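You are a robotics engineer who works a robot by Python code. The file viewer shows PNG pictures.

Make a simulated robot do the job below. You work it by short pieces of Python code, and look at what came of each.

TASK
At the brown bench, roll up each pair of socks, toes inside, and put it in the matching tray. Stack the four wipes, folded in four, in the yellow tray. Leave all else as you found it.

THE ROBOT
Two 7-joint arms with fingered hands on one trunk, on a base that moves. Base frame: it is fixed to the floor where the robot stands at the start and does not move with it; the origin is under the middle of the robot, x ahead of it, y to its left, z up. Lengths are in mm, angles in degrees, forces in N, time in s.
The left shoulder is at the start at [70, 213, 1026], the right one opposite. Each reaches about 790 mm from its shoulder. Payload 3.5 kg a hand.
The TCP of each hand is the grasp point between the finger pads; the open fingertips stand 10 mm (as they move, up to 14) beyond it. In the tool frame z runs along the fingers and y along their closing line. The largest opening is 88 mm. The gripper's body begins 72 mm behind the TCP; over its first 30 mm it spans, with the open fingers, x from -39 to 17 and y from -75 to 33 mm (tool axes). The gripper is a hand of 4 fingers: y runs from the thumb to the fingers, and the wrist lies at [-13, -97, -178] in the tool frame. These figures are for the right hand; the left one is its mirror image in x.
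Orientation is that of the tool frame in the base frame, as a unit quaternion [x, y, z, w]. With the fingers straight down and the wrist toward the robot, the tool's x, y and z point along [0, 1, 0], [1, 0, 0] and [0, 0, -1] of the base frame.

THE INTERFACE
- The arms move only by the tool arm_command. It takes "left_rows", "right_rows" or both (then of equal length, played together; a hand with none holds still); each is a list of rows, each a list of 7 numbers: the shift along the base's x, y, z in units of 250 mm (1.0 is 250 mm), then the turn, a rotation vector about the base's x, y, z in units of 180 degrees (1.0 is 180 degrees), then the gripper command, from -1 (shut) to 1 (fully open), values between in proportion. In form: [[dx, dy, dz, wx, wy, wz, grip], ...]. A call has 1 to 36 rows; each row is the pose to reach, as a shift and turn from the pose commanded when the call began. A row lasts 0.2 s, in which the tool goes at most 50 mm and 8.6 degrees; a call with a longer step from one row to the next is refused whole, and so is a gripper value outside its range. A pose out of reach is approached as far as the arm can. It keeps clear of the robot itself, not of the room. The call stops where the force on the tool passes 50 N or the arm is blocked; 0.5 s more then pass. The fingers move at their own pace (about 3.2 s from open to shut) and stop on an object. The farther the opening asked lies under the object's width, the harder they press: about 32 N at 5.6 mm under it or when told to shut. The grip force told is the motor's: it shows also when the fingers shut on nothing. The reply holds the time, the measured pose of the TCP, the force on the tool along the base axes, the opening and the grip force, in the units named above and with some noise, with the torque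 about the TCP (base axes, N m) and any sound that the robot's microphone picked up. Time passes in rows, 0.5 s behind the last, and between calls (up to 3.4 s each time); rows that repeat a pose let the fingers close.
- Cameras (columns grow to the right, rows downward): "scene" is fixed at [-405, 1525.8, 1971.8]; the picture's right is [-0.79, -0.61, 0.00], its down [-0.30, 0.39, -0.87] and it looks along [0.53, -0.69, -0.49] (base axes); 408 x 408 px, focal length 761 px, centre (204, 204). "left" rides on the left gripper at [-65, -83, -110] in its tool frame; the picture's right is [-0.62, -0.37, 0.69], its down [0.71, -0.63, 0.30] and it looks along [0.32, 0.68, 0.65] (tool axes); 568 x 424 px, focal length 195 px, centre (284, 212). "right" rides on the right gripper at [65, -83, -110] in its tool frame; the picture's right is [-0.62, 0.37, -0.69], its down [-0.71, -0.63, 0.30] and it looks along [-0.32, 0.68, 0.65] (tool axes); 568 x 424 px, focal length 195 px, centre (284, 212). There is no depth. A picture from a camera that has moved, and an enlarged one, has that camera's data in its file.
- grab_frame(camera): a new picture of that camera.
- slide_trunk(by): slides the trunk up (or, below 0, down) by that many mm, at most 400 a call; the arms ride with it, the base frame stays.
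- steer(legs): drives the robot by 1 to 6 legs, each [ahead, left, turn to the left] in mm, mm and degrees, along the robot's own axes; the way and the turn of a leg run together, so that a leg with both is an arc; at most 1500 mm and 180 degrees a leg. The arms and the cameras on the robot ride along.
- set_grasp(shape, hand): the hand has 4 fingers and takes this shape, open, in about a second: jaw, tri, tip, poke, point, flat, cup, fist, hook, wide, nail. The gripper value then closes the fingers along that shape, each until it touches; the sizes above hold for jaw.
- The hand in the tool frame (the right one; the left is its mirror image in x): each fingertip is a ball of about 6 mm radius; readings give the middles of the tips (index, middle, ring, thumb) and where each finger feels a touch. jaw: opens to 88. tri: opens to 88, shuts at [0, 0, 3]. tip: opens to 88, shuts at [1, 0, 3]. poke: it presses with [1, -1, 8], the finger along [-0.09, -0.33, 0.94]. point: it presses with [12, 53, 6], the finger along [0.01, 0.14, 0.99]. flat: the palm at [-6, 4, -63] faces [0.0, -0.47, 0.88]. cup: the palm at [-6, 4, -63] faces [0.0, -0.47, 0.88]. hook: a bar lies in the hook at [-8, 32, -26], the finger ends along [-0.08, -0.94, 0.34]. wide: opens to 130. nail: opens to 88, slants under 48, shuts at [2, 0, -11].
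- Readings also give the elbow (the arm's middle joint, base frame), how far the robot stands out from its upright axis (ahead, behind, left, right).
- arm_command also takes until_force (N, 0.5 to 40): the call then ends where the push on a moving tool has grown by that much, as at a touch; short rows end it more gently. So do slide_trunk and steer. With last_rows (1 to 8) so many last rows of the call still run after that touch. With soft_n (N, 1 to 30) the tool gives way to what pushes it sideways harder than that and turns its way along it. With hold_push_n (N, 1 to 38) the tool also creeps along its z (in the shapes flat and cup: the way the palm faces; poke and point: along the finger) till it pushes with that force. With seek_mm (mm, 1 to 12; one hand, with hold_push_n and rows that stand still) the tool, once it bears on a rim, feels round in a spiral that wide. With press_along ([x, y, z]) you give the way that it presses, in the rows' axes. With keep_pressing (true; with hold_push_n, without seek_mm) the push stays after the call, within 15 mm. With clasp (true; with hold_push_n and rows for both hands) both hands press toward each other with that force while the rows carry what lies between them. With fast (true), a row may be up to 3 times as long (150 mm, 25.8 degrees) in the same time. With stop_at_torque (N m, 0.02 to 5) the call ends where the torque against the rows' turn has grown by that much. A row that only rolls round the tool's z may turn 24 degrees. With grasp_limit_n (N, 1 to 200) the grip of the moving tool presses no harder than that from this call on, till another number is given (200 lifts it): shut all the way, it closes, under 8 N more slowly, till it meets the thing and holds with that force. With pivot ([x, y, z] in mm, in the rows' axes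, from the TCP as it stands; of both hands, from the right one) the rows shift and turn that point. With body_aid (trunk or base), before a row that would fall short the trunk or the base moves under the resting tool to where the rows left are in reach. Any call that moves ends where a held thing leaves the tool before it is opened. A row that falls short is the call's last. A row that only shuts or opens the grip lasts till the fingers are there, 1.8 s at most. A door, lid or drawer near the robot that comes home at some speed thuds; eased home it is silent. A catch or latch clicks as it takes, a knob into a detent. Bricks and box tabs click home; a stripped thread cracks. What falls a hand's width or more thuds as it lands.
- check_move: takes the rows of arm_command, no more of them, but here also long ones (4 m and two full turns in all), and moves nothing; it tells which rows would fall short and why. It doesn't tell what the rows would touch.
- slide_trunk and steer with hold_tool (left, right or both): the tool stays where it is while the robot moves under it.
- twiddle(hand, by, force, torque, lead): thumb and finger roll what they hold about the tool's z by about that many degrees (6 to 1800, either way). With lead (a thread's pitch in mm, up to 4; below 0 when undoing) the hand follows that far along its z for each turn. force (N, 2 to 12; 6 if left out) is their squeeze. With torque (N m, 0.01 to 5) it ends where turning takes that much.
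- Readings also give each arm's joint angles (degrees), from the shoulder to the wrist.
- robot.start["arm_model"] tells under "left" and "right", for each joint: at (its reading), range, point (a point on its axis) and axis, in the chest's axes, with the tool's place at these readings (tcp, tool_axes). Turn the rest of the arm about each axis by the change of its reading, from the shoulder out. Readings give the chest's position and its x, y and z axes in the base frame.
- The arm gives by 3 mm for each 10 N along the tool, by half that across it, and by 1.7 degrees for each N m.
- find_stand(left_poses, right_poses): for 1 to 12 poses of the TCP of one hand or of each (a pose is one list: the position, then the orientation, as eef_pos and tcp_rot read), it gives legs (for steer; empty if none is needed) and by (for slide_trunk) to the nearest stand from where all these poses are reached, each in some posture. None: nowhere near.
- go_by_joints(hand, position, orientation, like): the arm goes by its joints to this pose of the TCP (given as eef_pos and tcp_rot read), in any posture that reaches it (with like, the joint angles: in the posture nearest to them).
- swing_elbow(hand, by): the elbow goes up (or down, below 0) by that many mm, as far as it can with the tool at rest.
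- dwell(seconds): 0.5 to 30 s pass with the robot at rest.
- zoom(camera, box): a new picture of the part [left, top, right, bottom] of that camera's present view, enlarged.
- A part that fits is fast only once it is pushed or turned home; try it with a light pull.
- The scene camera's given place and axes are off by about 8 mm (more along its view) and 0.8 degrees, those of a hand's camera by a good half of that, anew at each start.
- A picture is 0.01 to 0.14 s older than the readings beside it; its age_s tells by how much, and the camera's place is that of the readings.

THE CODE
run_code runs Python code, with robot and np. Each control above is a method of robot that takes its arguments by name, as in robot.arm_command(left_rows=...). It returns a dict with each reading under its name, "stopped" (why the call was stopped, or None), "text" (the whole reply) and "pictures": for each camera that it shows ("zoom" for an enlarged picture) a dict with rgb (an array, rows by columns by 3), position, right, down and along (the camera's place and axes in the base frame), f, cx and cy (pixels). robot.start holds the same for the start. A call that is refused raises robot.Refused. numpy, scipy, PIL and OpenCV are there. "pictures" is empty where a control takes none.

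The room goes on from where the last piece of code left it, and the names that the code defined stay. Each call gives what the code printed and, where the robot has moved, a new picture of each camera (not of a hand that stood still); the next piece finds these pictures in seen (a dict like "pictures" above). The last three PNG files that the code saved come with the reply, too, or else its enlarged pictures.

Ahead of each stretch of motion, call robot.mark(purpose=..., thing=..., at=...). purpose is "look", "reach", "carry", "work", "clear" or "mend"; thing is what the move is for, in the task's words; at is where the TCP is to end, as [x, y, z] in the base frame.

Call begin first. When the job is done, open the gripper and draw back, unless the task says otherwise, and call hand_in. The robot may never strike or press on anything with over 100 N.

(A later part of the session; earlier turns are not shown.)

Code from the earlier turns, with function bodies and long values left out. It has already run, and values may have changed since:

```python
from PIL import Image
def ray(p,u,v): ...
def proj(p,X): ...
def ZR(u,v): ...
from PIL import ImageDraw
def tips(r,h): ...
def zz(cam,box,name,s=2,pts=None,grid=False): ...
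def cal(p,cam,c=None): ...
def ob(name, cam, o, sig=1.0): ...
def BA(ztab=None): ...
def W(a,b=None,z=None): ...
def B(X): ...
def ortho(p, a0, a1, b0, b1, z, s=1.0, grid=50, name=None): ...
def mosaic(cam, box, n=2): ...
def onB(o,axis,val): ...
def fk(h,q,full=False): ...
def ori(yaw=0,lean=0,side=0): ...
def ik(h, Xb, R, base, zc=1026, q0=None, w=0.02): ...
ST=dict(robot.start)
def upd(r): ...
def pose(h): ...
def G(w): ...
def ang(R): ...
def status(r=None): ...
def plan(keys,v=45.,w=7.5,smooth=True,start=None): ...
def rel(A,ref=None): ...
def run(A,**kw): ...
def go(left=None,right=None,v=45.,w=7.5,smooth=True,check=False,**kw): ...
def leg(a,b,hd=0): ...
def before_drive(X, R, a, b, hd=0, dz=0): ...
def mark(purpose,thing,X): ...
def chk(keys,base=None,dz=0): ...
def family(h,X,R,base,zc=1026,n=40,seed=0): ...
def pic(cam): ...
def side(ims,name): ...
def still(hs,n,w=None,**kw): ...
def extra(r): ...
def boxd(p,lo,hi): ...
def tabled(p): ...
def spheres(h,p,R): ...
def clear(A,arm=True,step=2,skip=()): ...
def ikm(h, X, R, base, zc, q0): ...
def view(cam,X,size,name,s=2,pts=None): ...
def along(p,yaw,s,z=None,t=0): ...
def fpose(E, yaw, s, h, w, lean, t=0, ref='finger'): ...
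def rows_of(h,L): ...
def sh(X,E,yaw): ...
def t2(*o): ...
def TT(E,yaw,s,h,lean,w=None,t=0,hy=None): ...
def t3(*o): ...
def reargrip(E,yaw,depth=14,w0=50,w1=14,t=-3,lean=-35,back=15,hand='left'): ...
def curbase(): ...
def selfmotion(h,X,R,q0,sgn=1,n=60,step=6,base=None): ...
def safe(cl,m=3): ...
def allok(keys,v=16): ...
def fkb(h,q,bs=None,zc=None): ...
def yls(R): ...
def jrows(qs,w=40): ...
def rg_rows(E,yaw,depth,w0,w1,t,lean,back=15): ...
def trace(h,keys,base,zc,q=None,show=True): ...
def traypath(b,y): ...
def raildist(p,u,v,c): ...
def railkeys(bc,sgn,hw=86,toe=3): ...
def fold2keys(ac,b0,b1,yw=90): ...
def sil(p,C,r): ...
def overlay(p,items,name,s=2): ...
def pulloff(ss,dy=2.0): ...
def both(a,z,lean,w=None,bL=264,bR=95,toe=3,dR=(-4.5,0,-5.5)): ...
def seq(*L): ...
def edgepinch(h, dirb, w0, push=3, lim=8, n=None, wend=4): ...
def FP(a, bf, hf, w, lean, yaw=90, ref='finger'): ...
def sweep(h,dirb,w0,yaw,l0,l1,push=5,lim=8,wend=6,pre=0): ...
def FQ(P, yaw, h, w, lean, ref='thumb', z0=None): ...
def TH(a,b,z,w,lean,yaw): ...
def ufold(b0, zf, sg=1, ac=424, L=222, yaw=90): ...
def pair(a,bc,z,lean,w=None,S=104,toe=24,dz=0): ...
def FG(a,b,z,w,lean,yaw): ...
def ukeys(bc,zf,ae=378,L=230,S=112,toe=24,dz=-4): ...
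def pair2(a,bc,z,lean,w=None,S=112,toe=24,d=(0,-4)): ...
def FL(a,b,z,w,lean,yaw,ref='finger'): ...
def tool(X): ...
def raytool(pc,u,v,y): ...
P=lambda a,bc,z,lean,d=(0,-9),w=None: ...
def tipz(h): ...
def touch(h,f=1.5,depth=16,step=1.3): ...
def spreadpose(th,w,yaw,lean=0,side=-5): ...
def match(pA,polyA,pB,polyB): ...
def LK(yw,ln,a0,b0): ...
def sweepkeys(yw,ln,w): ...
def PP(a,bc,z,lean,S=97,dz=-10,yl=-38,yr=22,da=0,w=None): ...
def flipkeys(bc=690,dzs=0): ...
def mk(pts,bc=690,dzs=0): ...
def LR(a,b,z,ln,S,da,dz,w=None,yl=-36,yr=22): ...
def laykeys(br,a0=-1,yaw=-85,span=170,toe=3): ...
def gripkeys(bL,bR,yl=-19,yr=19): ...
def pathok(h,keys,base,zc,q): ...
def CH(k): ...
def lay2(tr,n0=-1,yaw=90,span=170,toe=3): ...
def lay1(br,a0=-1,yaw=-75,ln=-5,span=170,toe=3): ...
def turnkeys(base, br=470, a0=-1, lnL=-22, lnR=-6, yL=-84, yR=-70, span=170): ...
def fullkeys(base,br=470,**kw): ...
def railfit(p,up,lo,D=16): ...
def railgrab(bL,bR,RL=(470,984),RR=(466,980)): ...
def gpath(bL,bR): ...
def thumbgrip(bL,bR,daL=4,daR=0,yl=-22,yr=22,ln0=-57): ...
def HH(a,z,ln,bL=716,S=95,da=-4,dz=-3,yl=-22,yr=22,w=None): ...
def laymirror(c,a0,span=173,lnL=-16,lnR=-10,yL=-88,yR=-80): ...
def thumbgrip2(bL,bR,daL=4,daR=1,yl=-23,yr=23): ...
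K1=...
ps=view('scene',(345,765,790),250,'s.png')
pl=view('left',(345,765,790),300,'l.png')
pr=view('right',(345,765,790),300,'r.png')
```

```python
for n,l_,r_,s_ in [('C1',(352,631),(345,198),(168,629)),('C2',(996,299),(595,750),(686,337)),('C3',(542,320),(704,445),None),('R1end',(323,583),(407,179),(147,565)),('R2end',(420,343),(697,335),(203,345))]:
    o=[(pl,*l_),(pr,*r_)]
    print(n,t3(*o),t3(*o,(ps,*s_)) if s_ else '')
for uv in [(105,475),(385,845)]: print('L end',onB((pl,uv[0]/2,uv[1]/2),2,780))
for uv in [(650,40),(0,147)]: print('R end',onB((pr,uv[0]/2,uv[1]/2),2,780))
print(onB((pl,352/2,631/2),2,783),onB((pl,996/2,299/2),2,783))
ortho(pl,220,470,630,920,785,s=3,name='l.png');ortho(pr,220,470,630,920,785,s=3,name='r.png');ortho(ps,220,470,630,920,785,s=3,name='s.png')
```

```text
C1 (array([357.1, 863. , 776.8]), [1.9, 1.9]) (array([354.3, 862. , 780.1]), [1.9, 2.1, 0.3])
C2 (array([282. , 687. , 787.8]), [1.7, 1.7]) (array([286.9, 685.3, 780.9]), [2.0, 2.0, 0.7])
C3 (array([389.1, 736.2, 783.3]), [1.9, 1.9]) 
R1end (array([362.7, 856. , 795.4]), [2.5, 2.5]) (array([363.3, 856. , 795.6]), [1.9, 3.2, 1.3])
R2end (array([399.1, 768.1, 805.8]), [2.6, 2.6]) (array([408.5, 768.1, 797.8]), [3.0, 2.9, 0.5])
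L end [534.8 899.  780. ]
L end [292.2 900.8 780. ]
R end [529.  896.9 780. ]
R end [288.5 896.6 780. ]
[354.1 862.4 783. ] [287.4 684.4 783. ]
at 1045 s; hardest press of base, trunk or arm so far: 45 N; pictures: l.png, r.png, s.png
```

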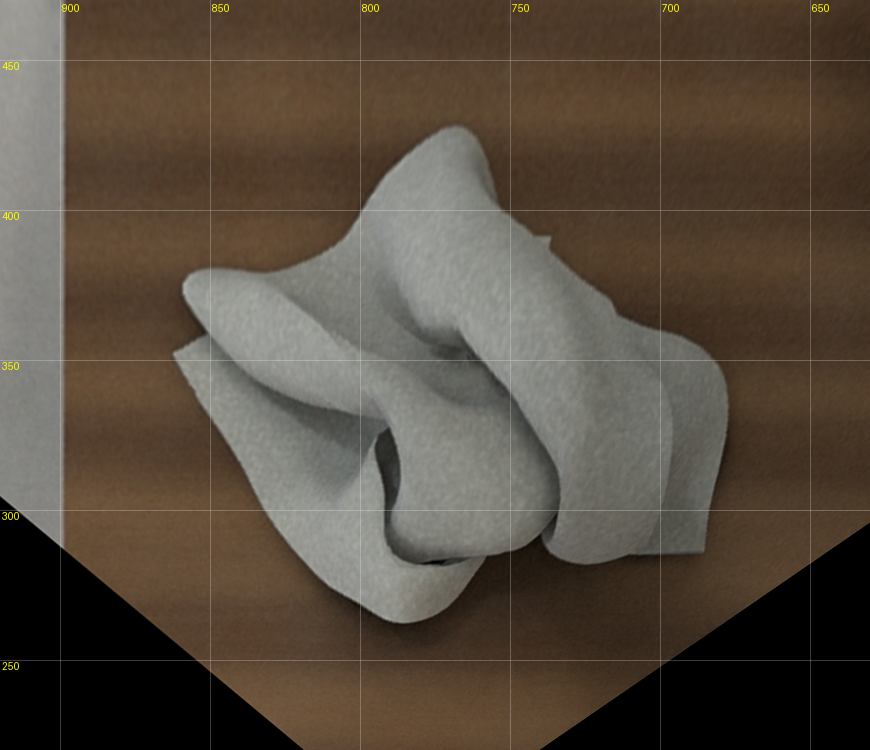

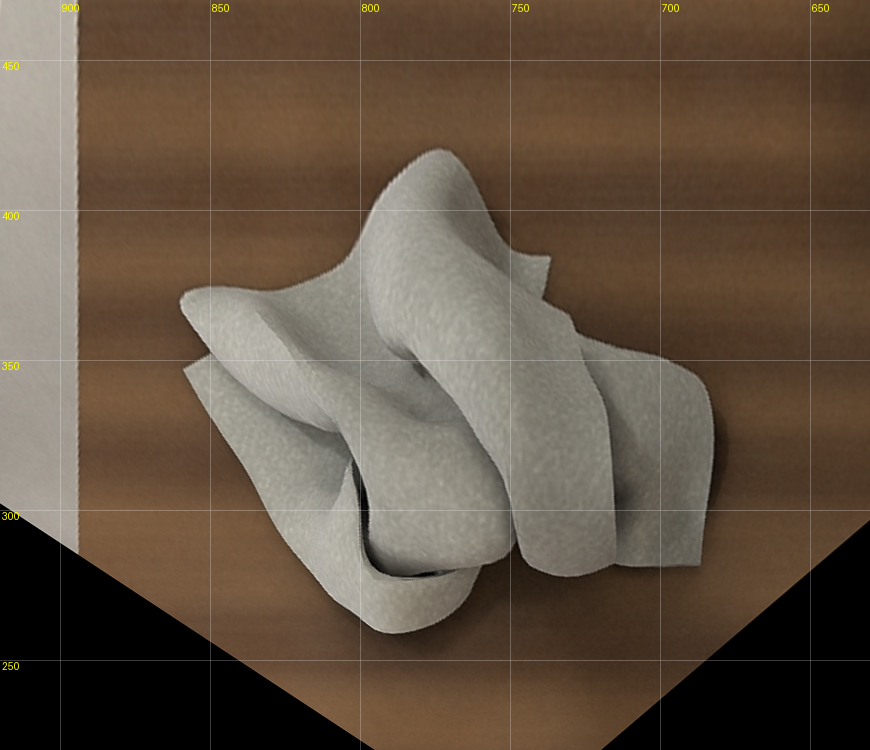

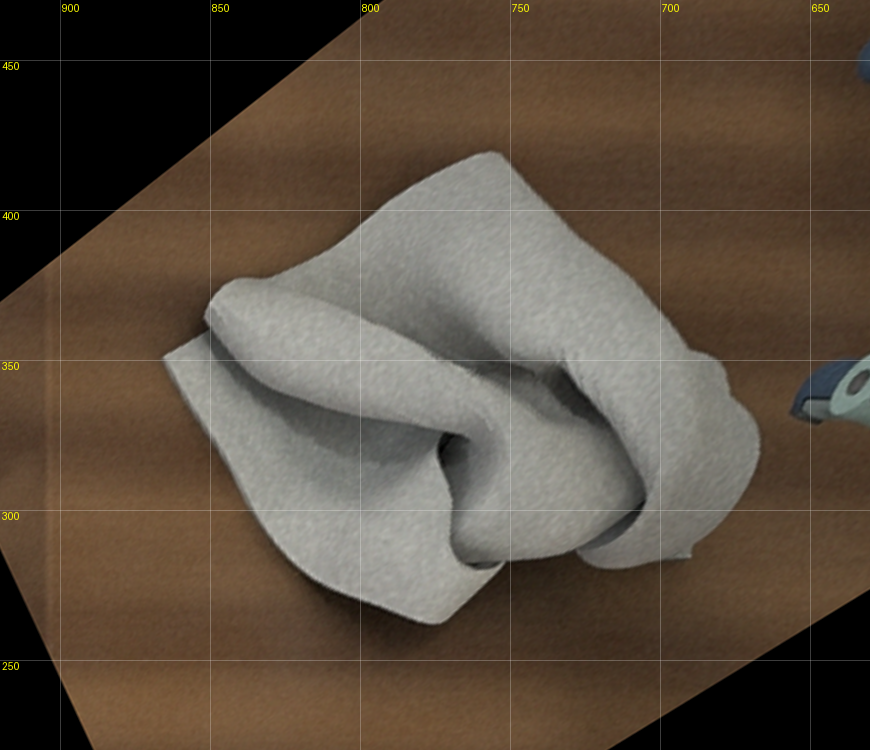

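```python
K1={'left':[((310,845,910),ori(-20,-14),48),((352,838,835),ori(-23,-8),48)],
    'right':[((195,630,990),ori(25,-30),50),((200,600,970),ori(35,-35),50)]}
mark('reach','white wipe',(356,838,800))
if allok(K1,v=[32,20]):
    go(**K1,v=[32,20])
status();print(tipz('left').round(0))
ps=view('scene',(350,820,800),200,'s.png')
pl=view('left',(355,830,795),160,'l.png');pr=view('right',(345,800,795),260,'r.png')
```

```text
left [353.2 838.3 834.1] yaw/lean/side [-22.7  -7.9  -0.1] w 48.2 gf 0.1 F [-0.6, -1.1, -0.1] q [116, 21, 45, 80, 23, 0, -46] elbow [  25.9 1033.9 1135. ]
right [200.4 599.3 968.3] yaw/lean/side [ 35.  -35.1   0. ] w 50.4 gf 0.0 F [-0.1, 2.2, 1.4] q [134, 66, 51, 131, 16, 18, -68] elbow [-125.8  261.2 1113. ]
t 1047.7 base [-306.8  738.5] -0.2 chest z 1029.7 stopped None
[[379. 823. 835.]
 [386. 836. 834.]
 [390. 847. 838.]
 [326. 850. 827.]]
at 1048 s; hardest press of base, trunk or arm so far: 45 N; pictures: scene, right, left, s.png, l.png, r.png
```

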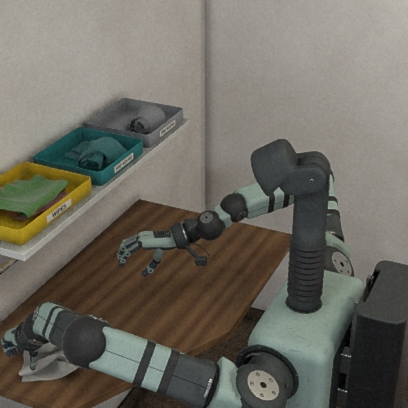

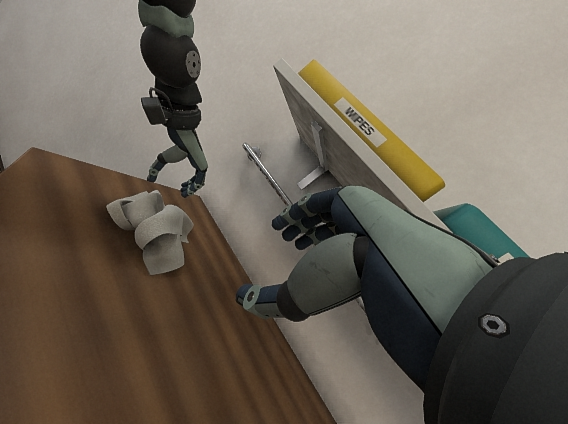

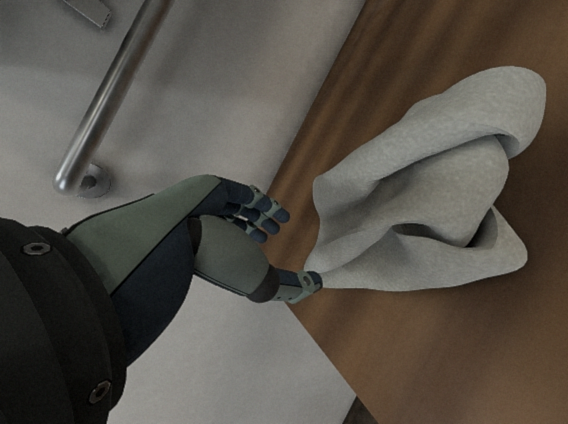

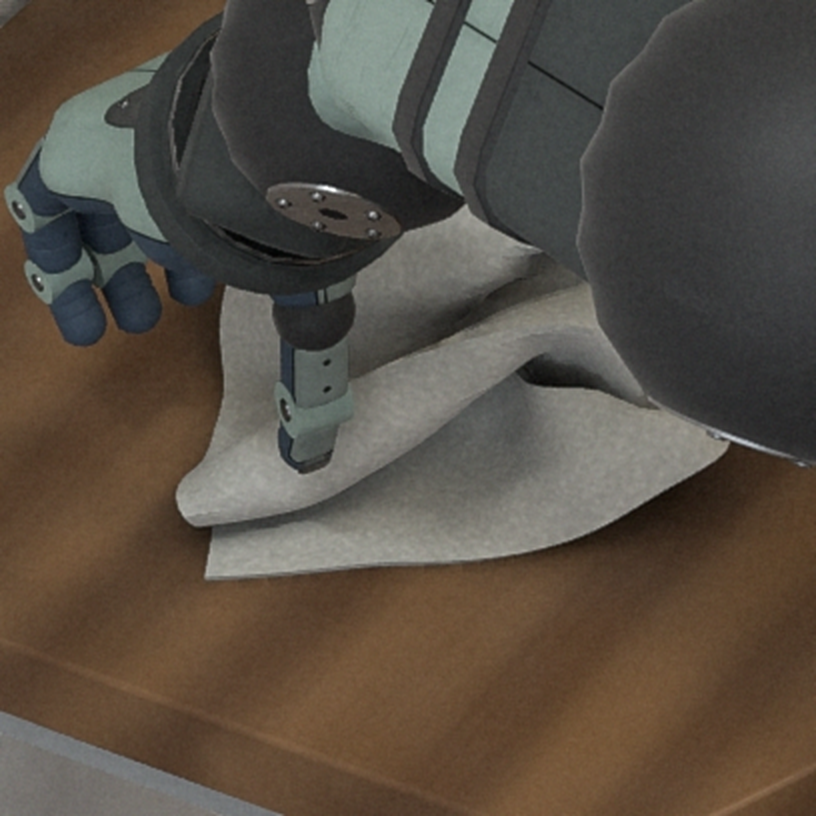

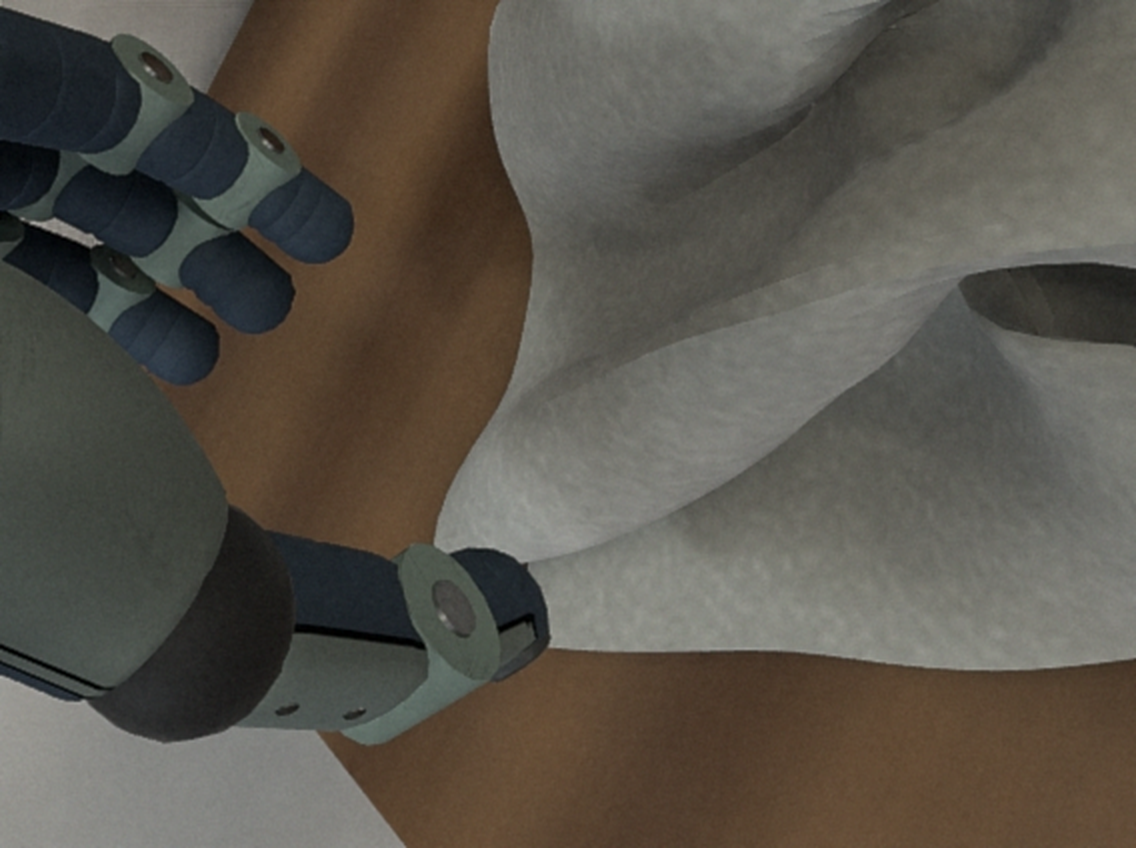

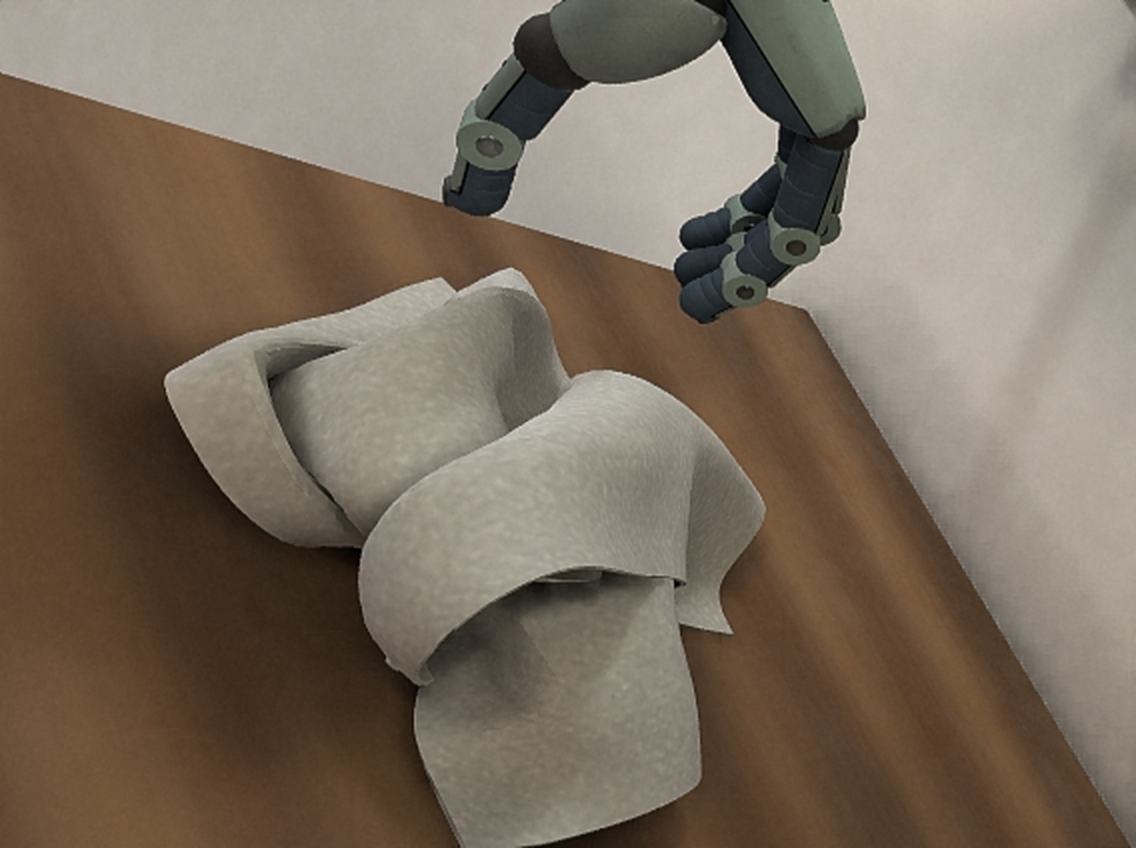

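```python
mark('reach','white wipe',(355,834,799))
go(left=[((355,834,800),ori(-23,-3),46)],v=10)
still(['left'],2,0,grasp_limit_n=8)
status();print(tipz('left').round(0))
ps=view('scene',(350,820,800),200,'s.png')
pl=view('left',(355,830,795),160,'l.png');pr=view('right',(345,800,795),260,'r.png')
```

```text
left [355.  834.1 799.7] yaw/lean/side [-23.3  -3.2   0.2] w 0.0 gf 7.6 F [-0.8, -0.6, -0.4] q [112, 16, 44, 73, 24, -4, -46] elbow [  38.2 1012.5 1116. ]
right [200.3 599.2 968.4] yaw/lean/side [ 35.1 -35.3  -0. ] w 50.4 gf 0.0 F [-0.1, 2.3, 1.3] q [134, 66, 51, 131, 16, 18, -68] elbow [-125.9  261.2 1113. ]
t 1051.8 base [-306.8  738.5] -0.2 chest z 1029.7 stopped None
[[355. 827. 796.]
 [360. 843. 796.]
 [362. 857. 799.]
 [346. 839. 796.]]
at 1052 s; hardest press of base, trunk or arm so far: 45 N; pictures: scene, left, s.png, l.png, r.png
```

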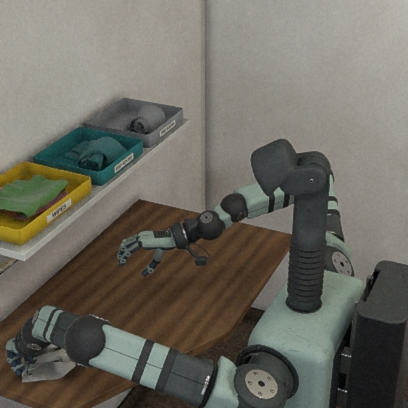

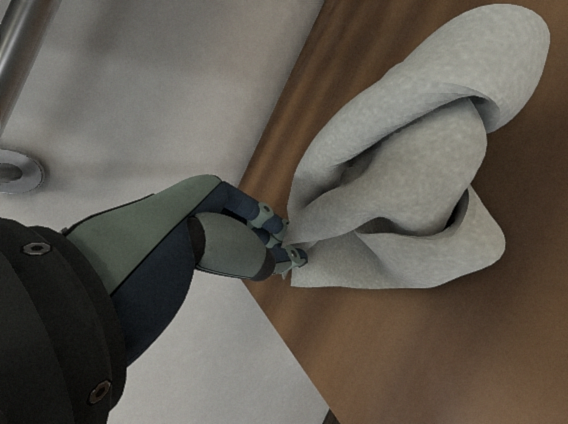

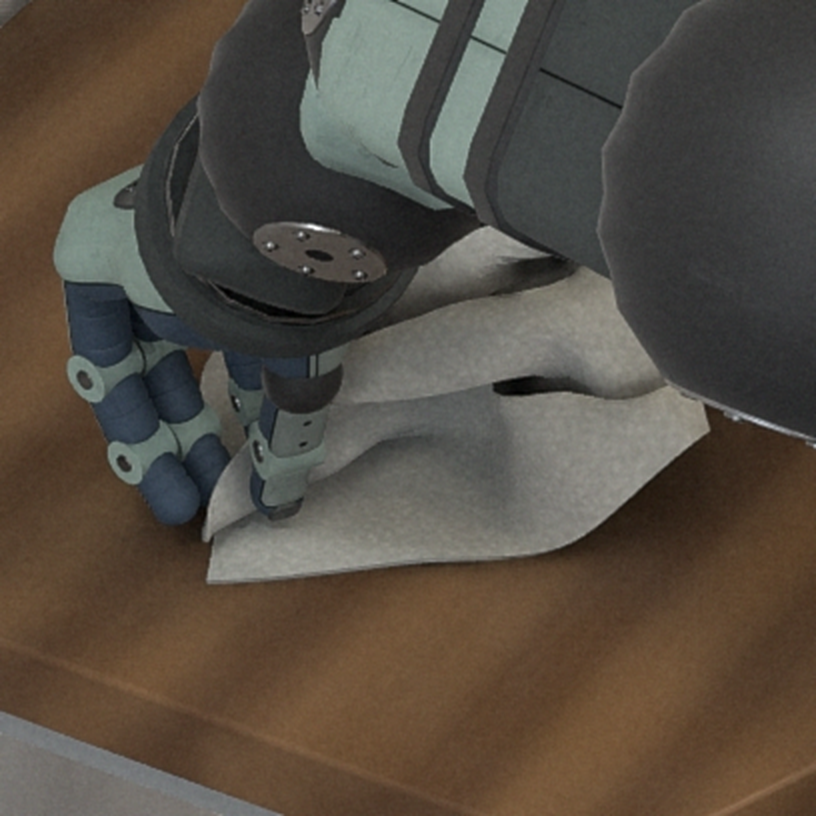

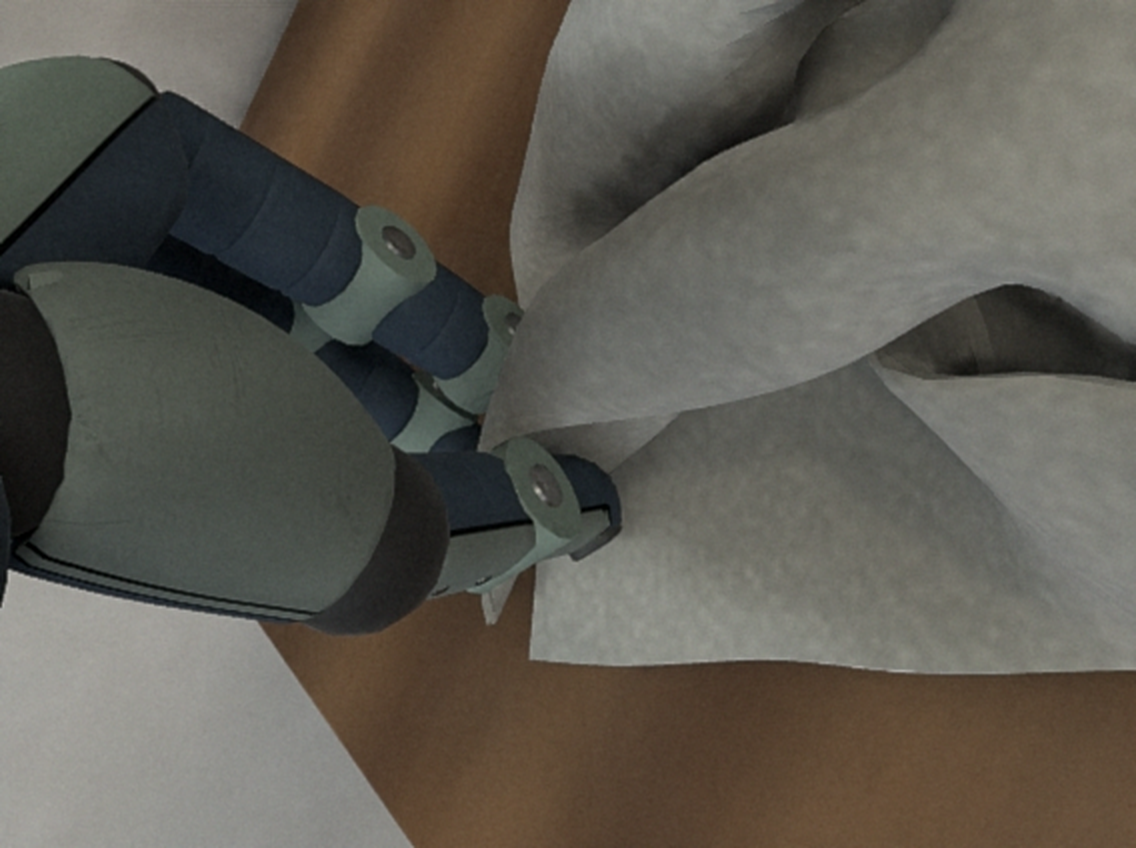

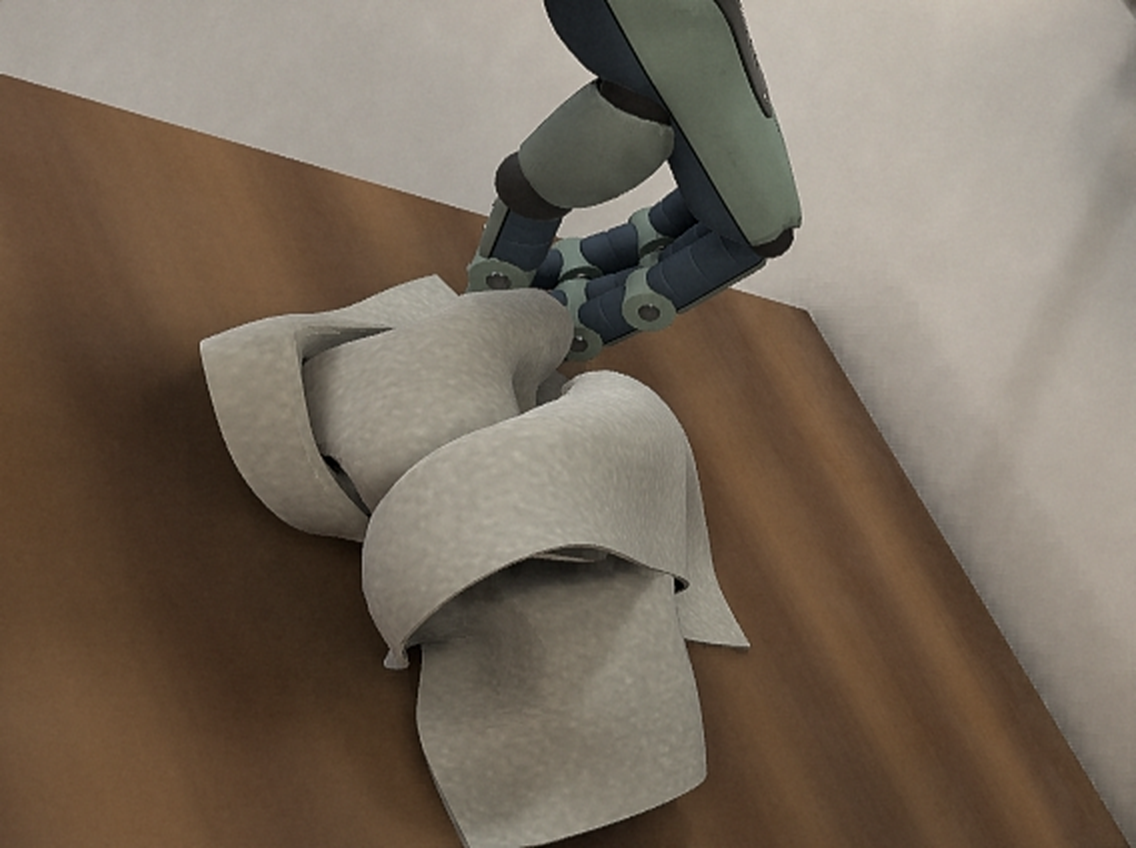

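```python
K1={'left':[((345,832,850),ori(-23,-6),None),((295,815,950),ori(-22,-12),None),((235,795,1070),ori(-20,-20),None),((215,785,1170),ori(-20,-25),None)]}
mark('carry','white wipe',(215,785,1170))
if allok(K1,v=[14,22,26,22]):
    go(**K1,v=[14,22,26,22])
status()
ps=view('scene',(215,785,1010),480,'s.png')
pl=view('left',(215,785,1000),420,'l.png');pr=view('right',(215,785,1000),500,'r.png')
```

```text
left [ 214.7  785.5 1170.5] yaw/lean/side [-20.1 -25.   -0.2] w 0.0 gf 8.0 F [-0.7, -0.7, -0.7] q [160, 26, 61, 100, 47, -9, -24] elbow [-130.5 1054.4 1283.9]
right [200.7 599.6 968.7] yaw/lean/side [ 35.  -35.1   0. ] w 50.4 gf 0.1 F [0.0, 2.3, 1.2] q [134, 66, 51, 131, 16, 18, -68] elbow [-124.7  261.9 1114.1]
t 1056.7 base [-306.8  738.5] -0.2 chest z 1028.7 stopped None
at 1060 s; hardest press of base, trunk or arm so far: 45 N; pictures: scene, left, s.png, l.png, r.png
```

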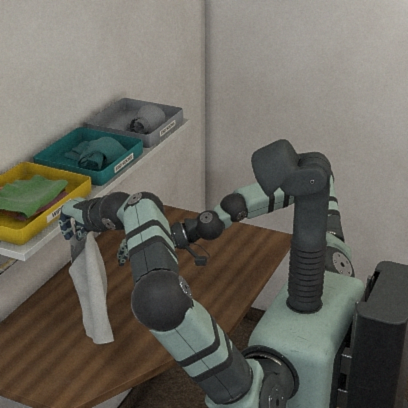

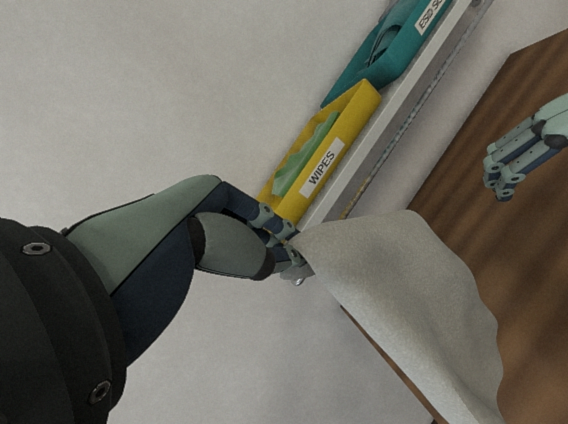

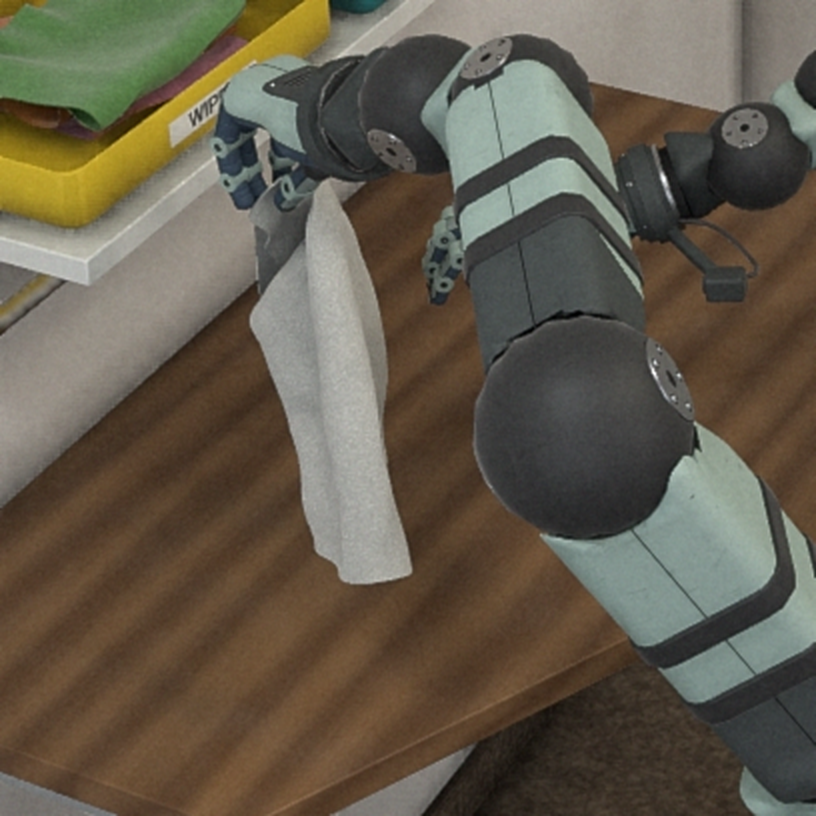

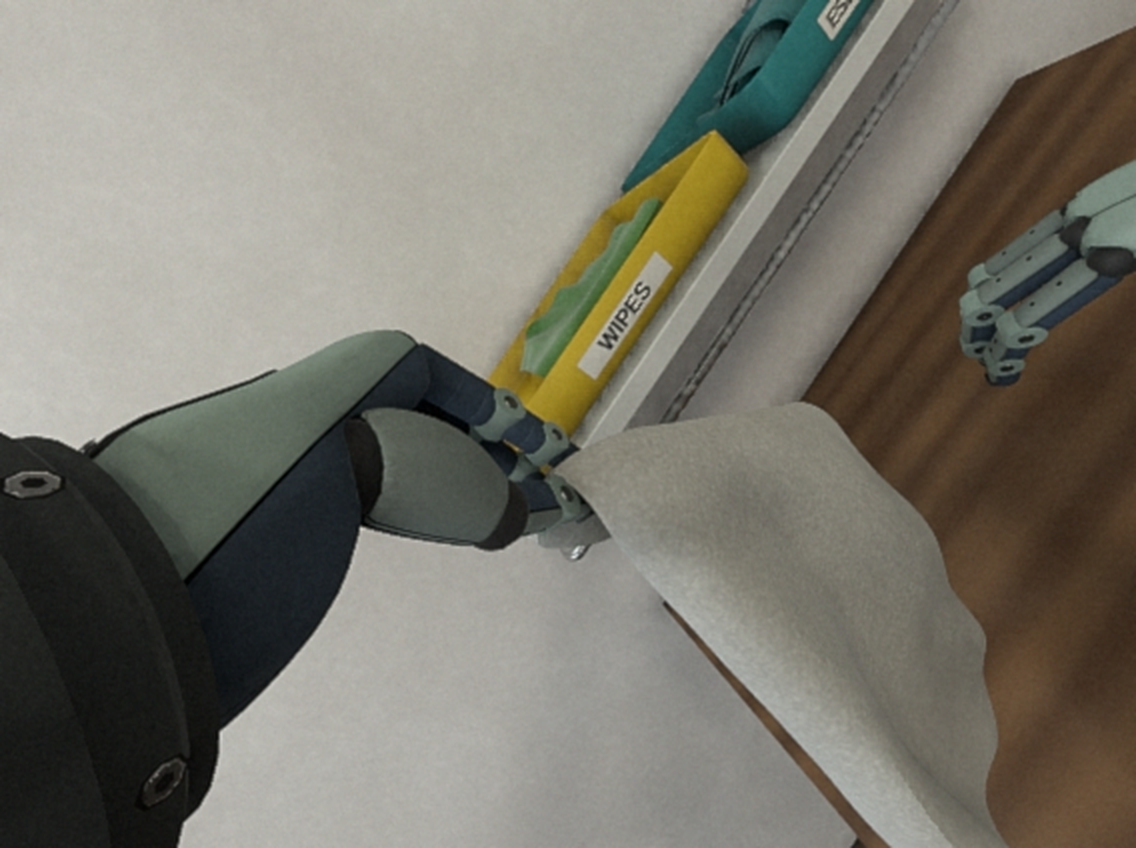

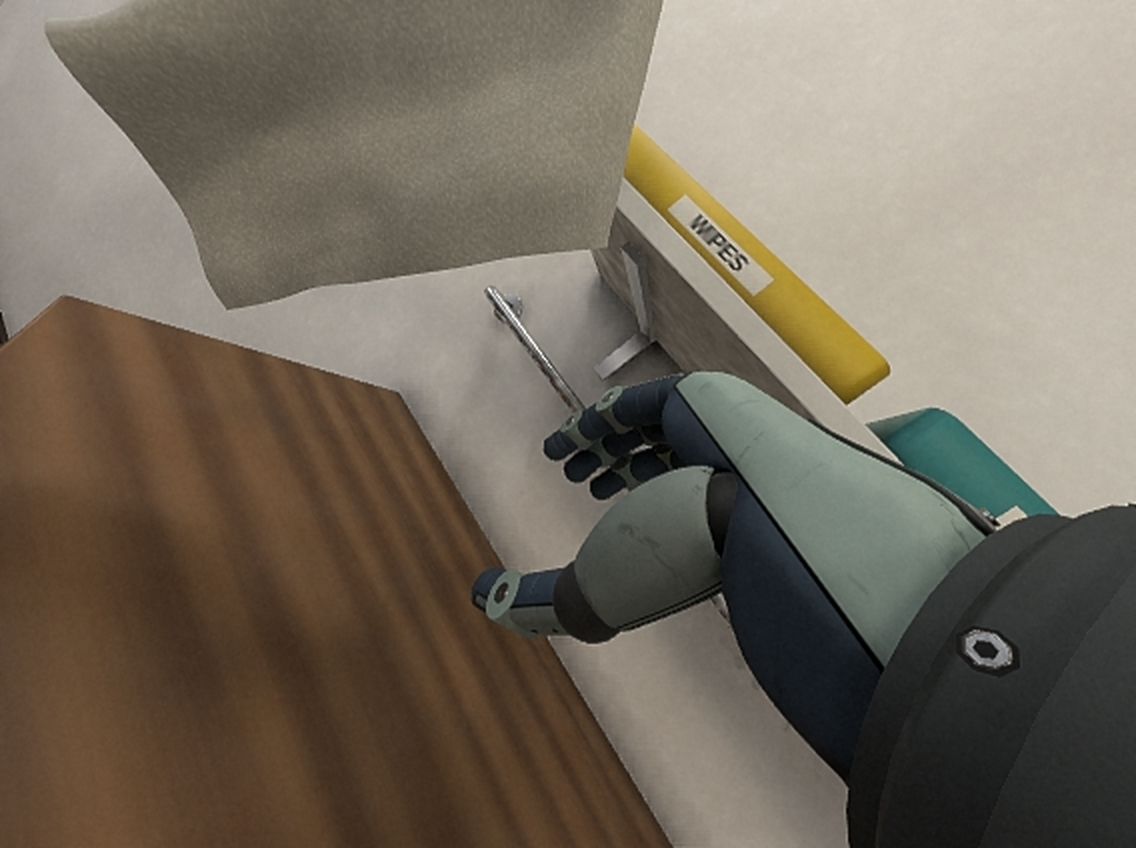

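```python
def epi(src,uvs,dst,name,ds=np.arange(80,420,20),s=2):
    im=Image.fromarray(dst['rgb']);im=im.resize((im.width*s,im.height*s),Image.BICUBIC);d=ImageDraw.Draw(im)
    for (u,v),col in zip(uvs,('red','cyan','yellow','lime','magenta')):
        o,dr=ray(src,u/2,v/2);dr=dr/np.linalg.norm(dr)
        for t in ds:
            q=proj(dst,o+dr*t)*s;d.ellipse([q[0]-2,q[1]-2,q[0]+2,q[1]+2],fill=col);d.text((q[0]+3,q[1]),str(t),fill=col)
    im.save(name)
ps=view('scene',(215,770,1020),380,'s.png')
epi(pr,[(608,247),(228,309),(46,22)],ps,'s.png');epi(pr,[(608,247),(228,309),(46,22)],pl,'l.png')
Image.fromarray(pic('right')['rgb']).resize((1136,848),Image.BICUBIC).save('r.png');print(B(pr['position']))
```

```text
[  62.   581.6 1018.4]
at 1060 s; hardest press of base, trunk or arm so far: 45 N; pictures: s.png, l.png, r.png
```

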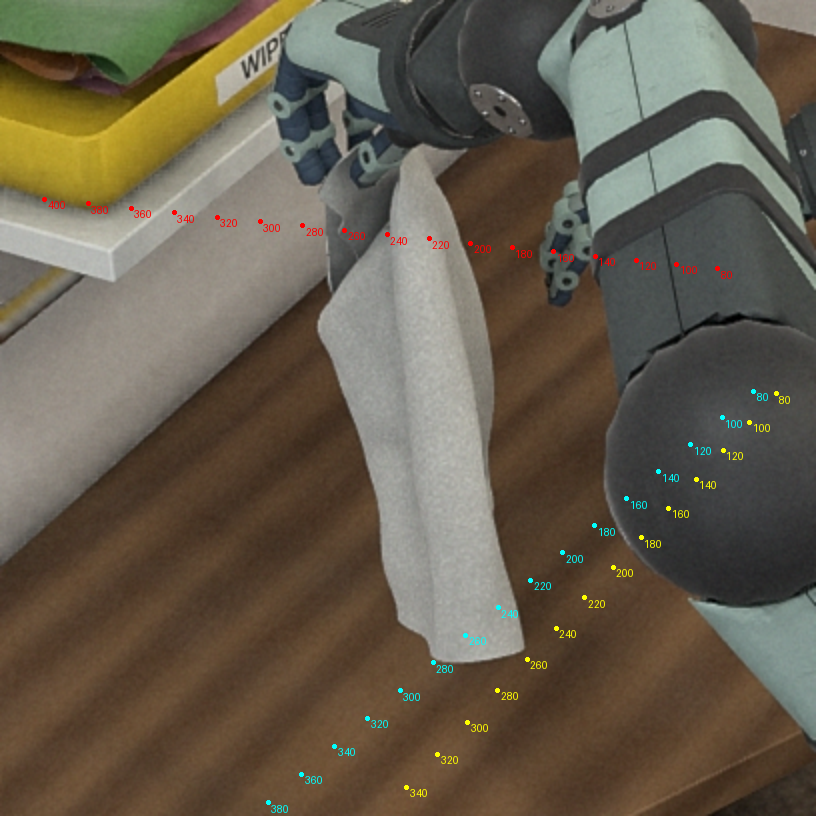

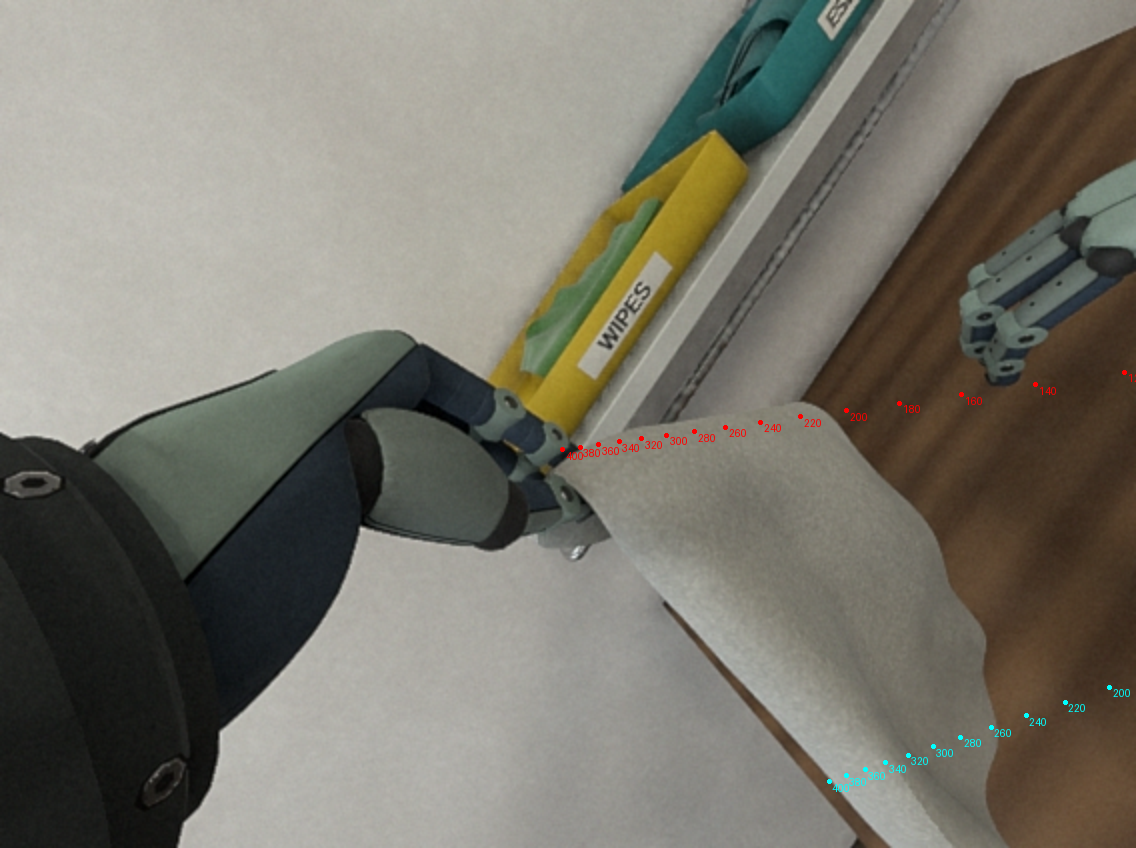

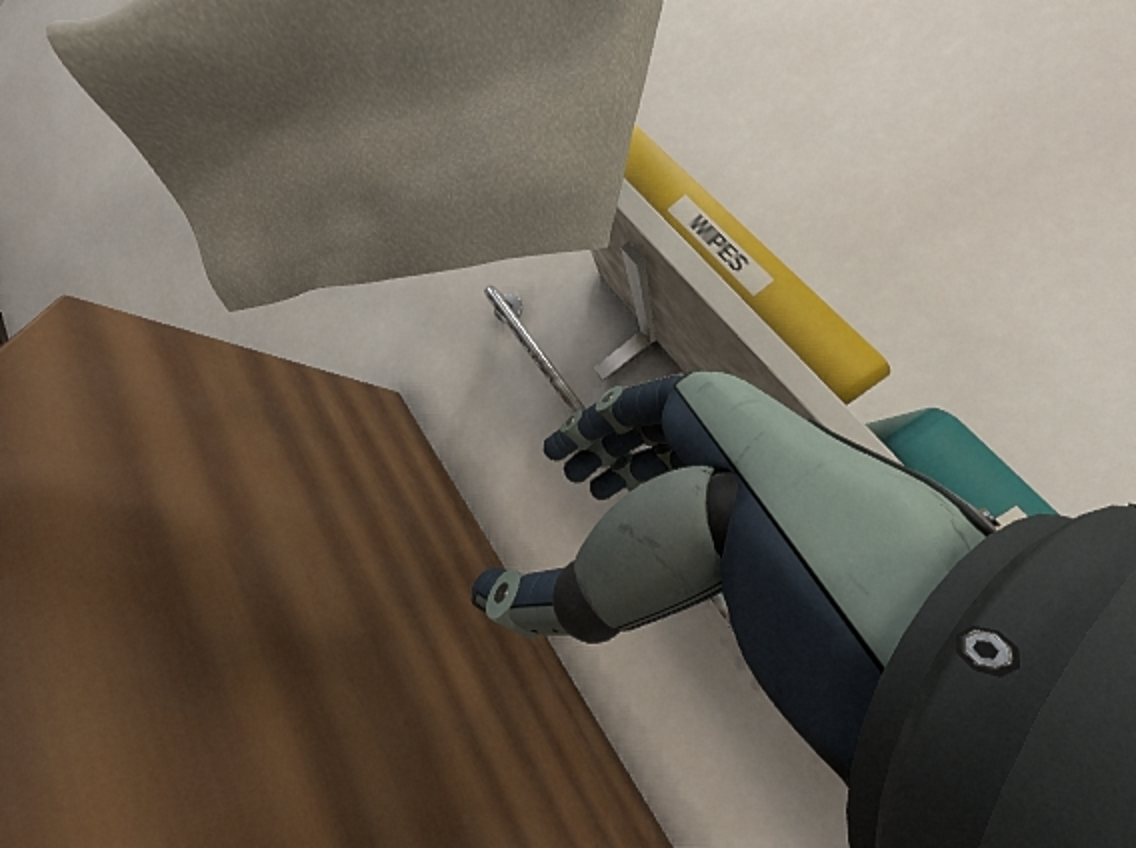

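```python
P=B(pose('left')[0])
for nm,uv,ds in [('C3',(608,247),(200,220,240,260,280)),('C2',(228,309),(240,260,280)),('fold',(46,22),(260,))]:
    o,dr=ray(pr,uv[0]/2,uv[1]/2);dr=dr/np.linalg.norm(dr)
    for t in ds: X=B(o+dr*t);print(nm,t,X.round(0),round(np.linalg.norm(X-P)))
z=view('scene',(215,785,1110),170,'s.png')
Image.fromarray(pic('left')['rgb']).crop((240,180,568,424)).resize((984,732),Image.BICUBIC).save('l.png')
```

```text
C3 200 [ 229.  684. 1058.] 153
C3 220 [ 246.  694. 1062.] 146
C3 240 [ 263.  704. 1065.] 141
C3 260 [ 280.  714. 1069.] 140
C3 280 [ 296.  725. 1073.] 141
C2 240 [181. 757. 905.] 269
C2 260 [191. 771. 896.] 276
C2 280 [201. 786. 887.] 284
fold 260 [122. 824. 945.] 246
at 1060 s; hardest press of base, trunk or arm so far: 45 N; pictures: s.png, l.png
```

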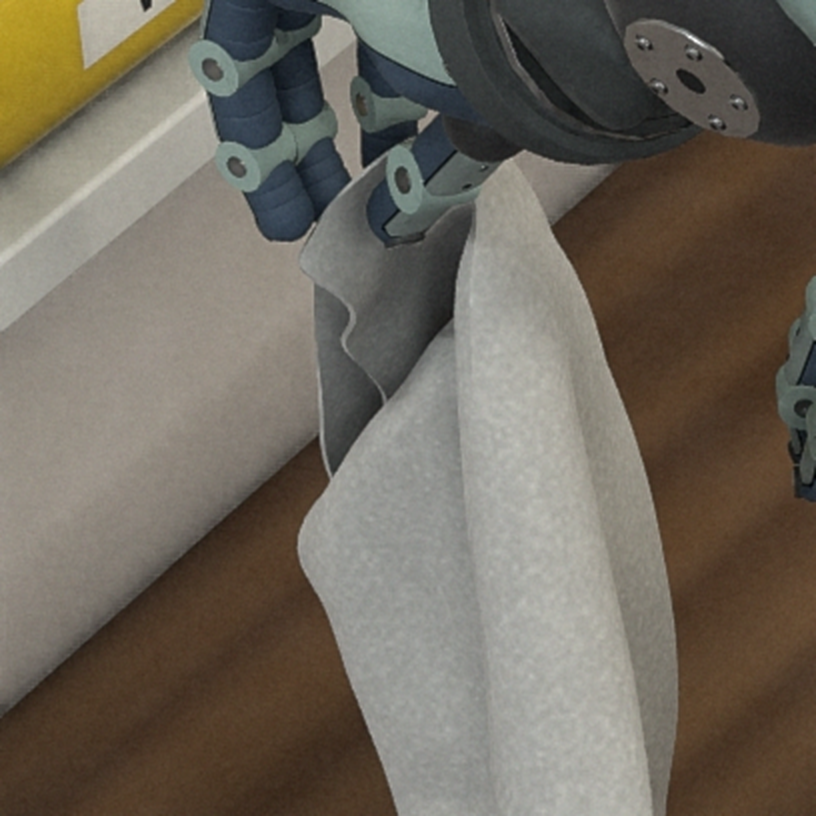

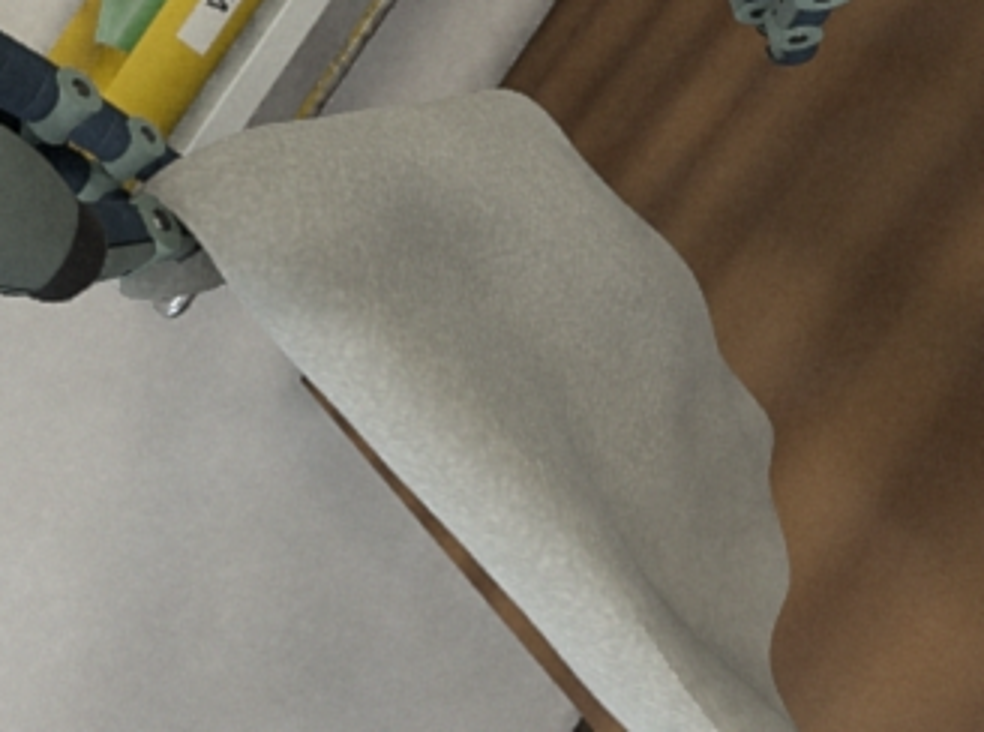

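```python
eR=[(608,247),(520,254),(420,273),(320,290),(228,309)]
match(pl,[(810,403),(830,415),(870,465),(930,525),(950,590),(985,640),(997,740),(987,800)],pr,eR)
print()
match(pl,[(600,440),(660,425),(730,415),(790,403)],pr,[(608,247),(635,120),(662,0),(690,-120),(720,-260),(750,-400)])
print()
match(pr,[(228,309),(190,225),(130,140),(80,80),(46,22)],ps,[(400,620),(425,635),(433,658),(480,662),(525,650)])
```

```text
(810, 403) (array([ 242.6,  688.9, 1062.4]), [3.2, 3.2]) 0
(830, 415) (array([ 235.2,  687.7, 1058.7]), [0.5, 0.5]) 0
(870, 465) (array([ 222.3,  698.9, 1033.6]), [0.1, 0.1]) 14
(930, 525) (array([ 205.2,  708.3, 1002.8]), [0.3, 0.3]) 30
(950, 590) (array([201. , 727.1, 971.3]), [0.4, 0.4]) 45
(985, 640) (array([191.5, 737.7, 945.9]), [0.2, 0.2]) 58
(997, 740) (array([190.4, 774. , 894.2]), [2.4, 2.4]) 79
(987, 800) (array([195.8, 798.5, 879.4]), [12.0, 12.0]) 79

(600, 440) (array([ 362.2,  763.1, 1089.6]), [1.7, 1.7]) 0
(660, 425) (array([ 194. ,  753.2, 1159.9]), [3.4, 3.4]) 45
(730, 415) (array([ 180.7,  739.8, 1150.4]), [3.2, 3.2]) 47
(790, 403) (array([ 173.7,  728. , 1140.6]), [3.6, 3.6]) 46

(228, 309) (array([199.4, 783.2, 888.1]), [0.1, 0.1]) 42
(190, 225) (array([176.2, 804.4, 911.3]), [0.1, 0.1]) 48
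(130, 140) (array([149.4, 814.5, 928.3]), [0.1, 0.1]) 63
(80, 80) (array([130.8, 812. , 938.8]), [0.0, 0.0]) 79
(46, 22) (array([123. , 821.5, 947. ]), [1.8, 1.8]) 79
at 1060 s; hardest press of base, trunk or arm so far: 45 N; pictures: none, as the robot has not moved
```

```python
z1=cal(zz('right',[256,84,352,156],'r.png',2),'right');z2=cal(zz('right',[10,0,200,170],'s.png',2),'right');z3=cal(zz('left',[360,190,460,265],'l.png',2),'left')
```

```text
at 1060 s; hardest press of base, trunk or arm so far: 45 N; pictures: r.png, s.png, l.png
```

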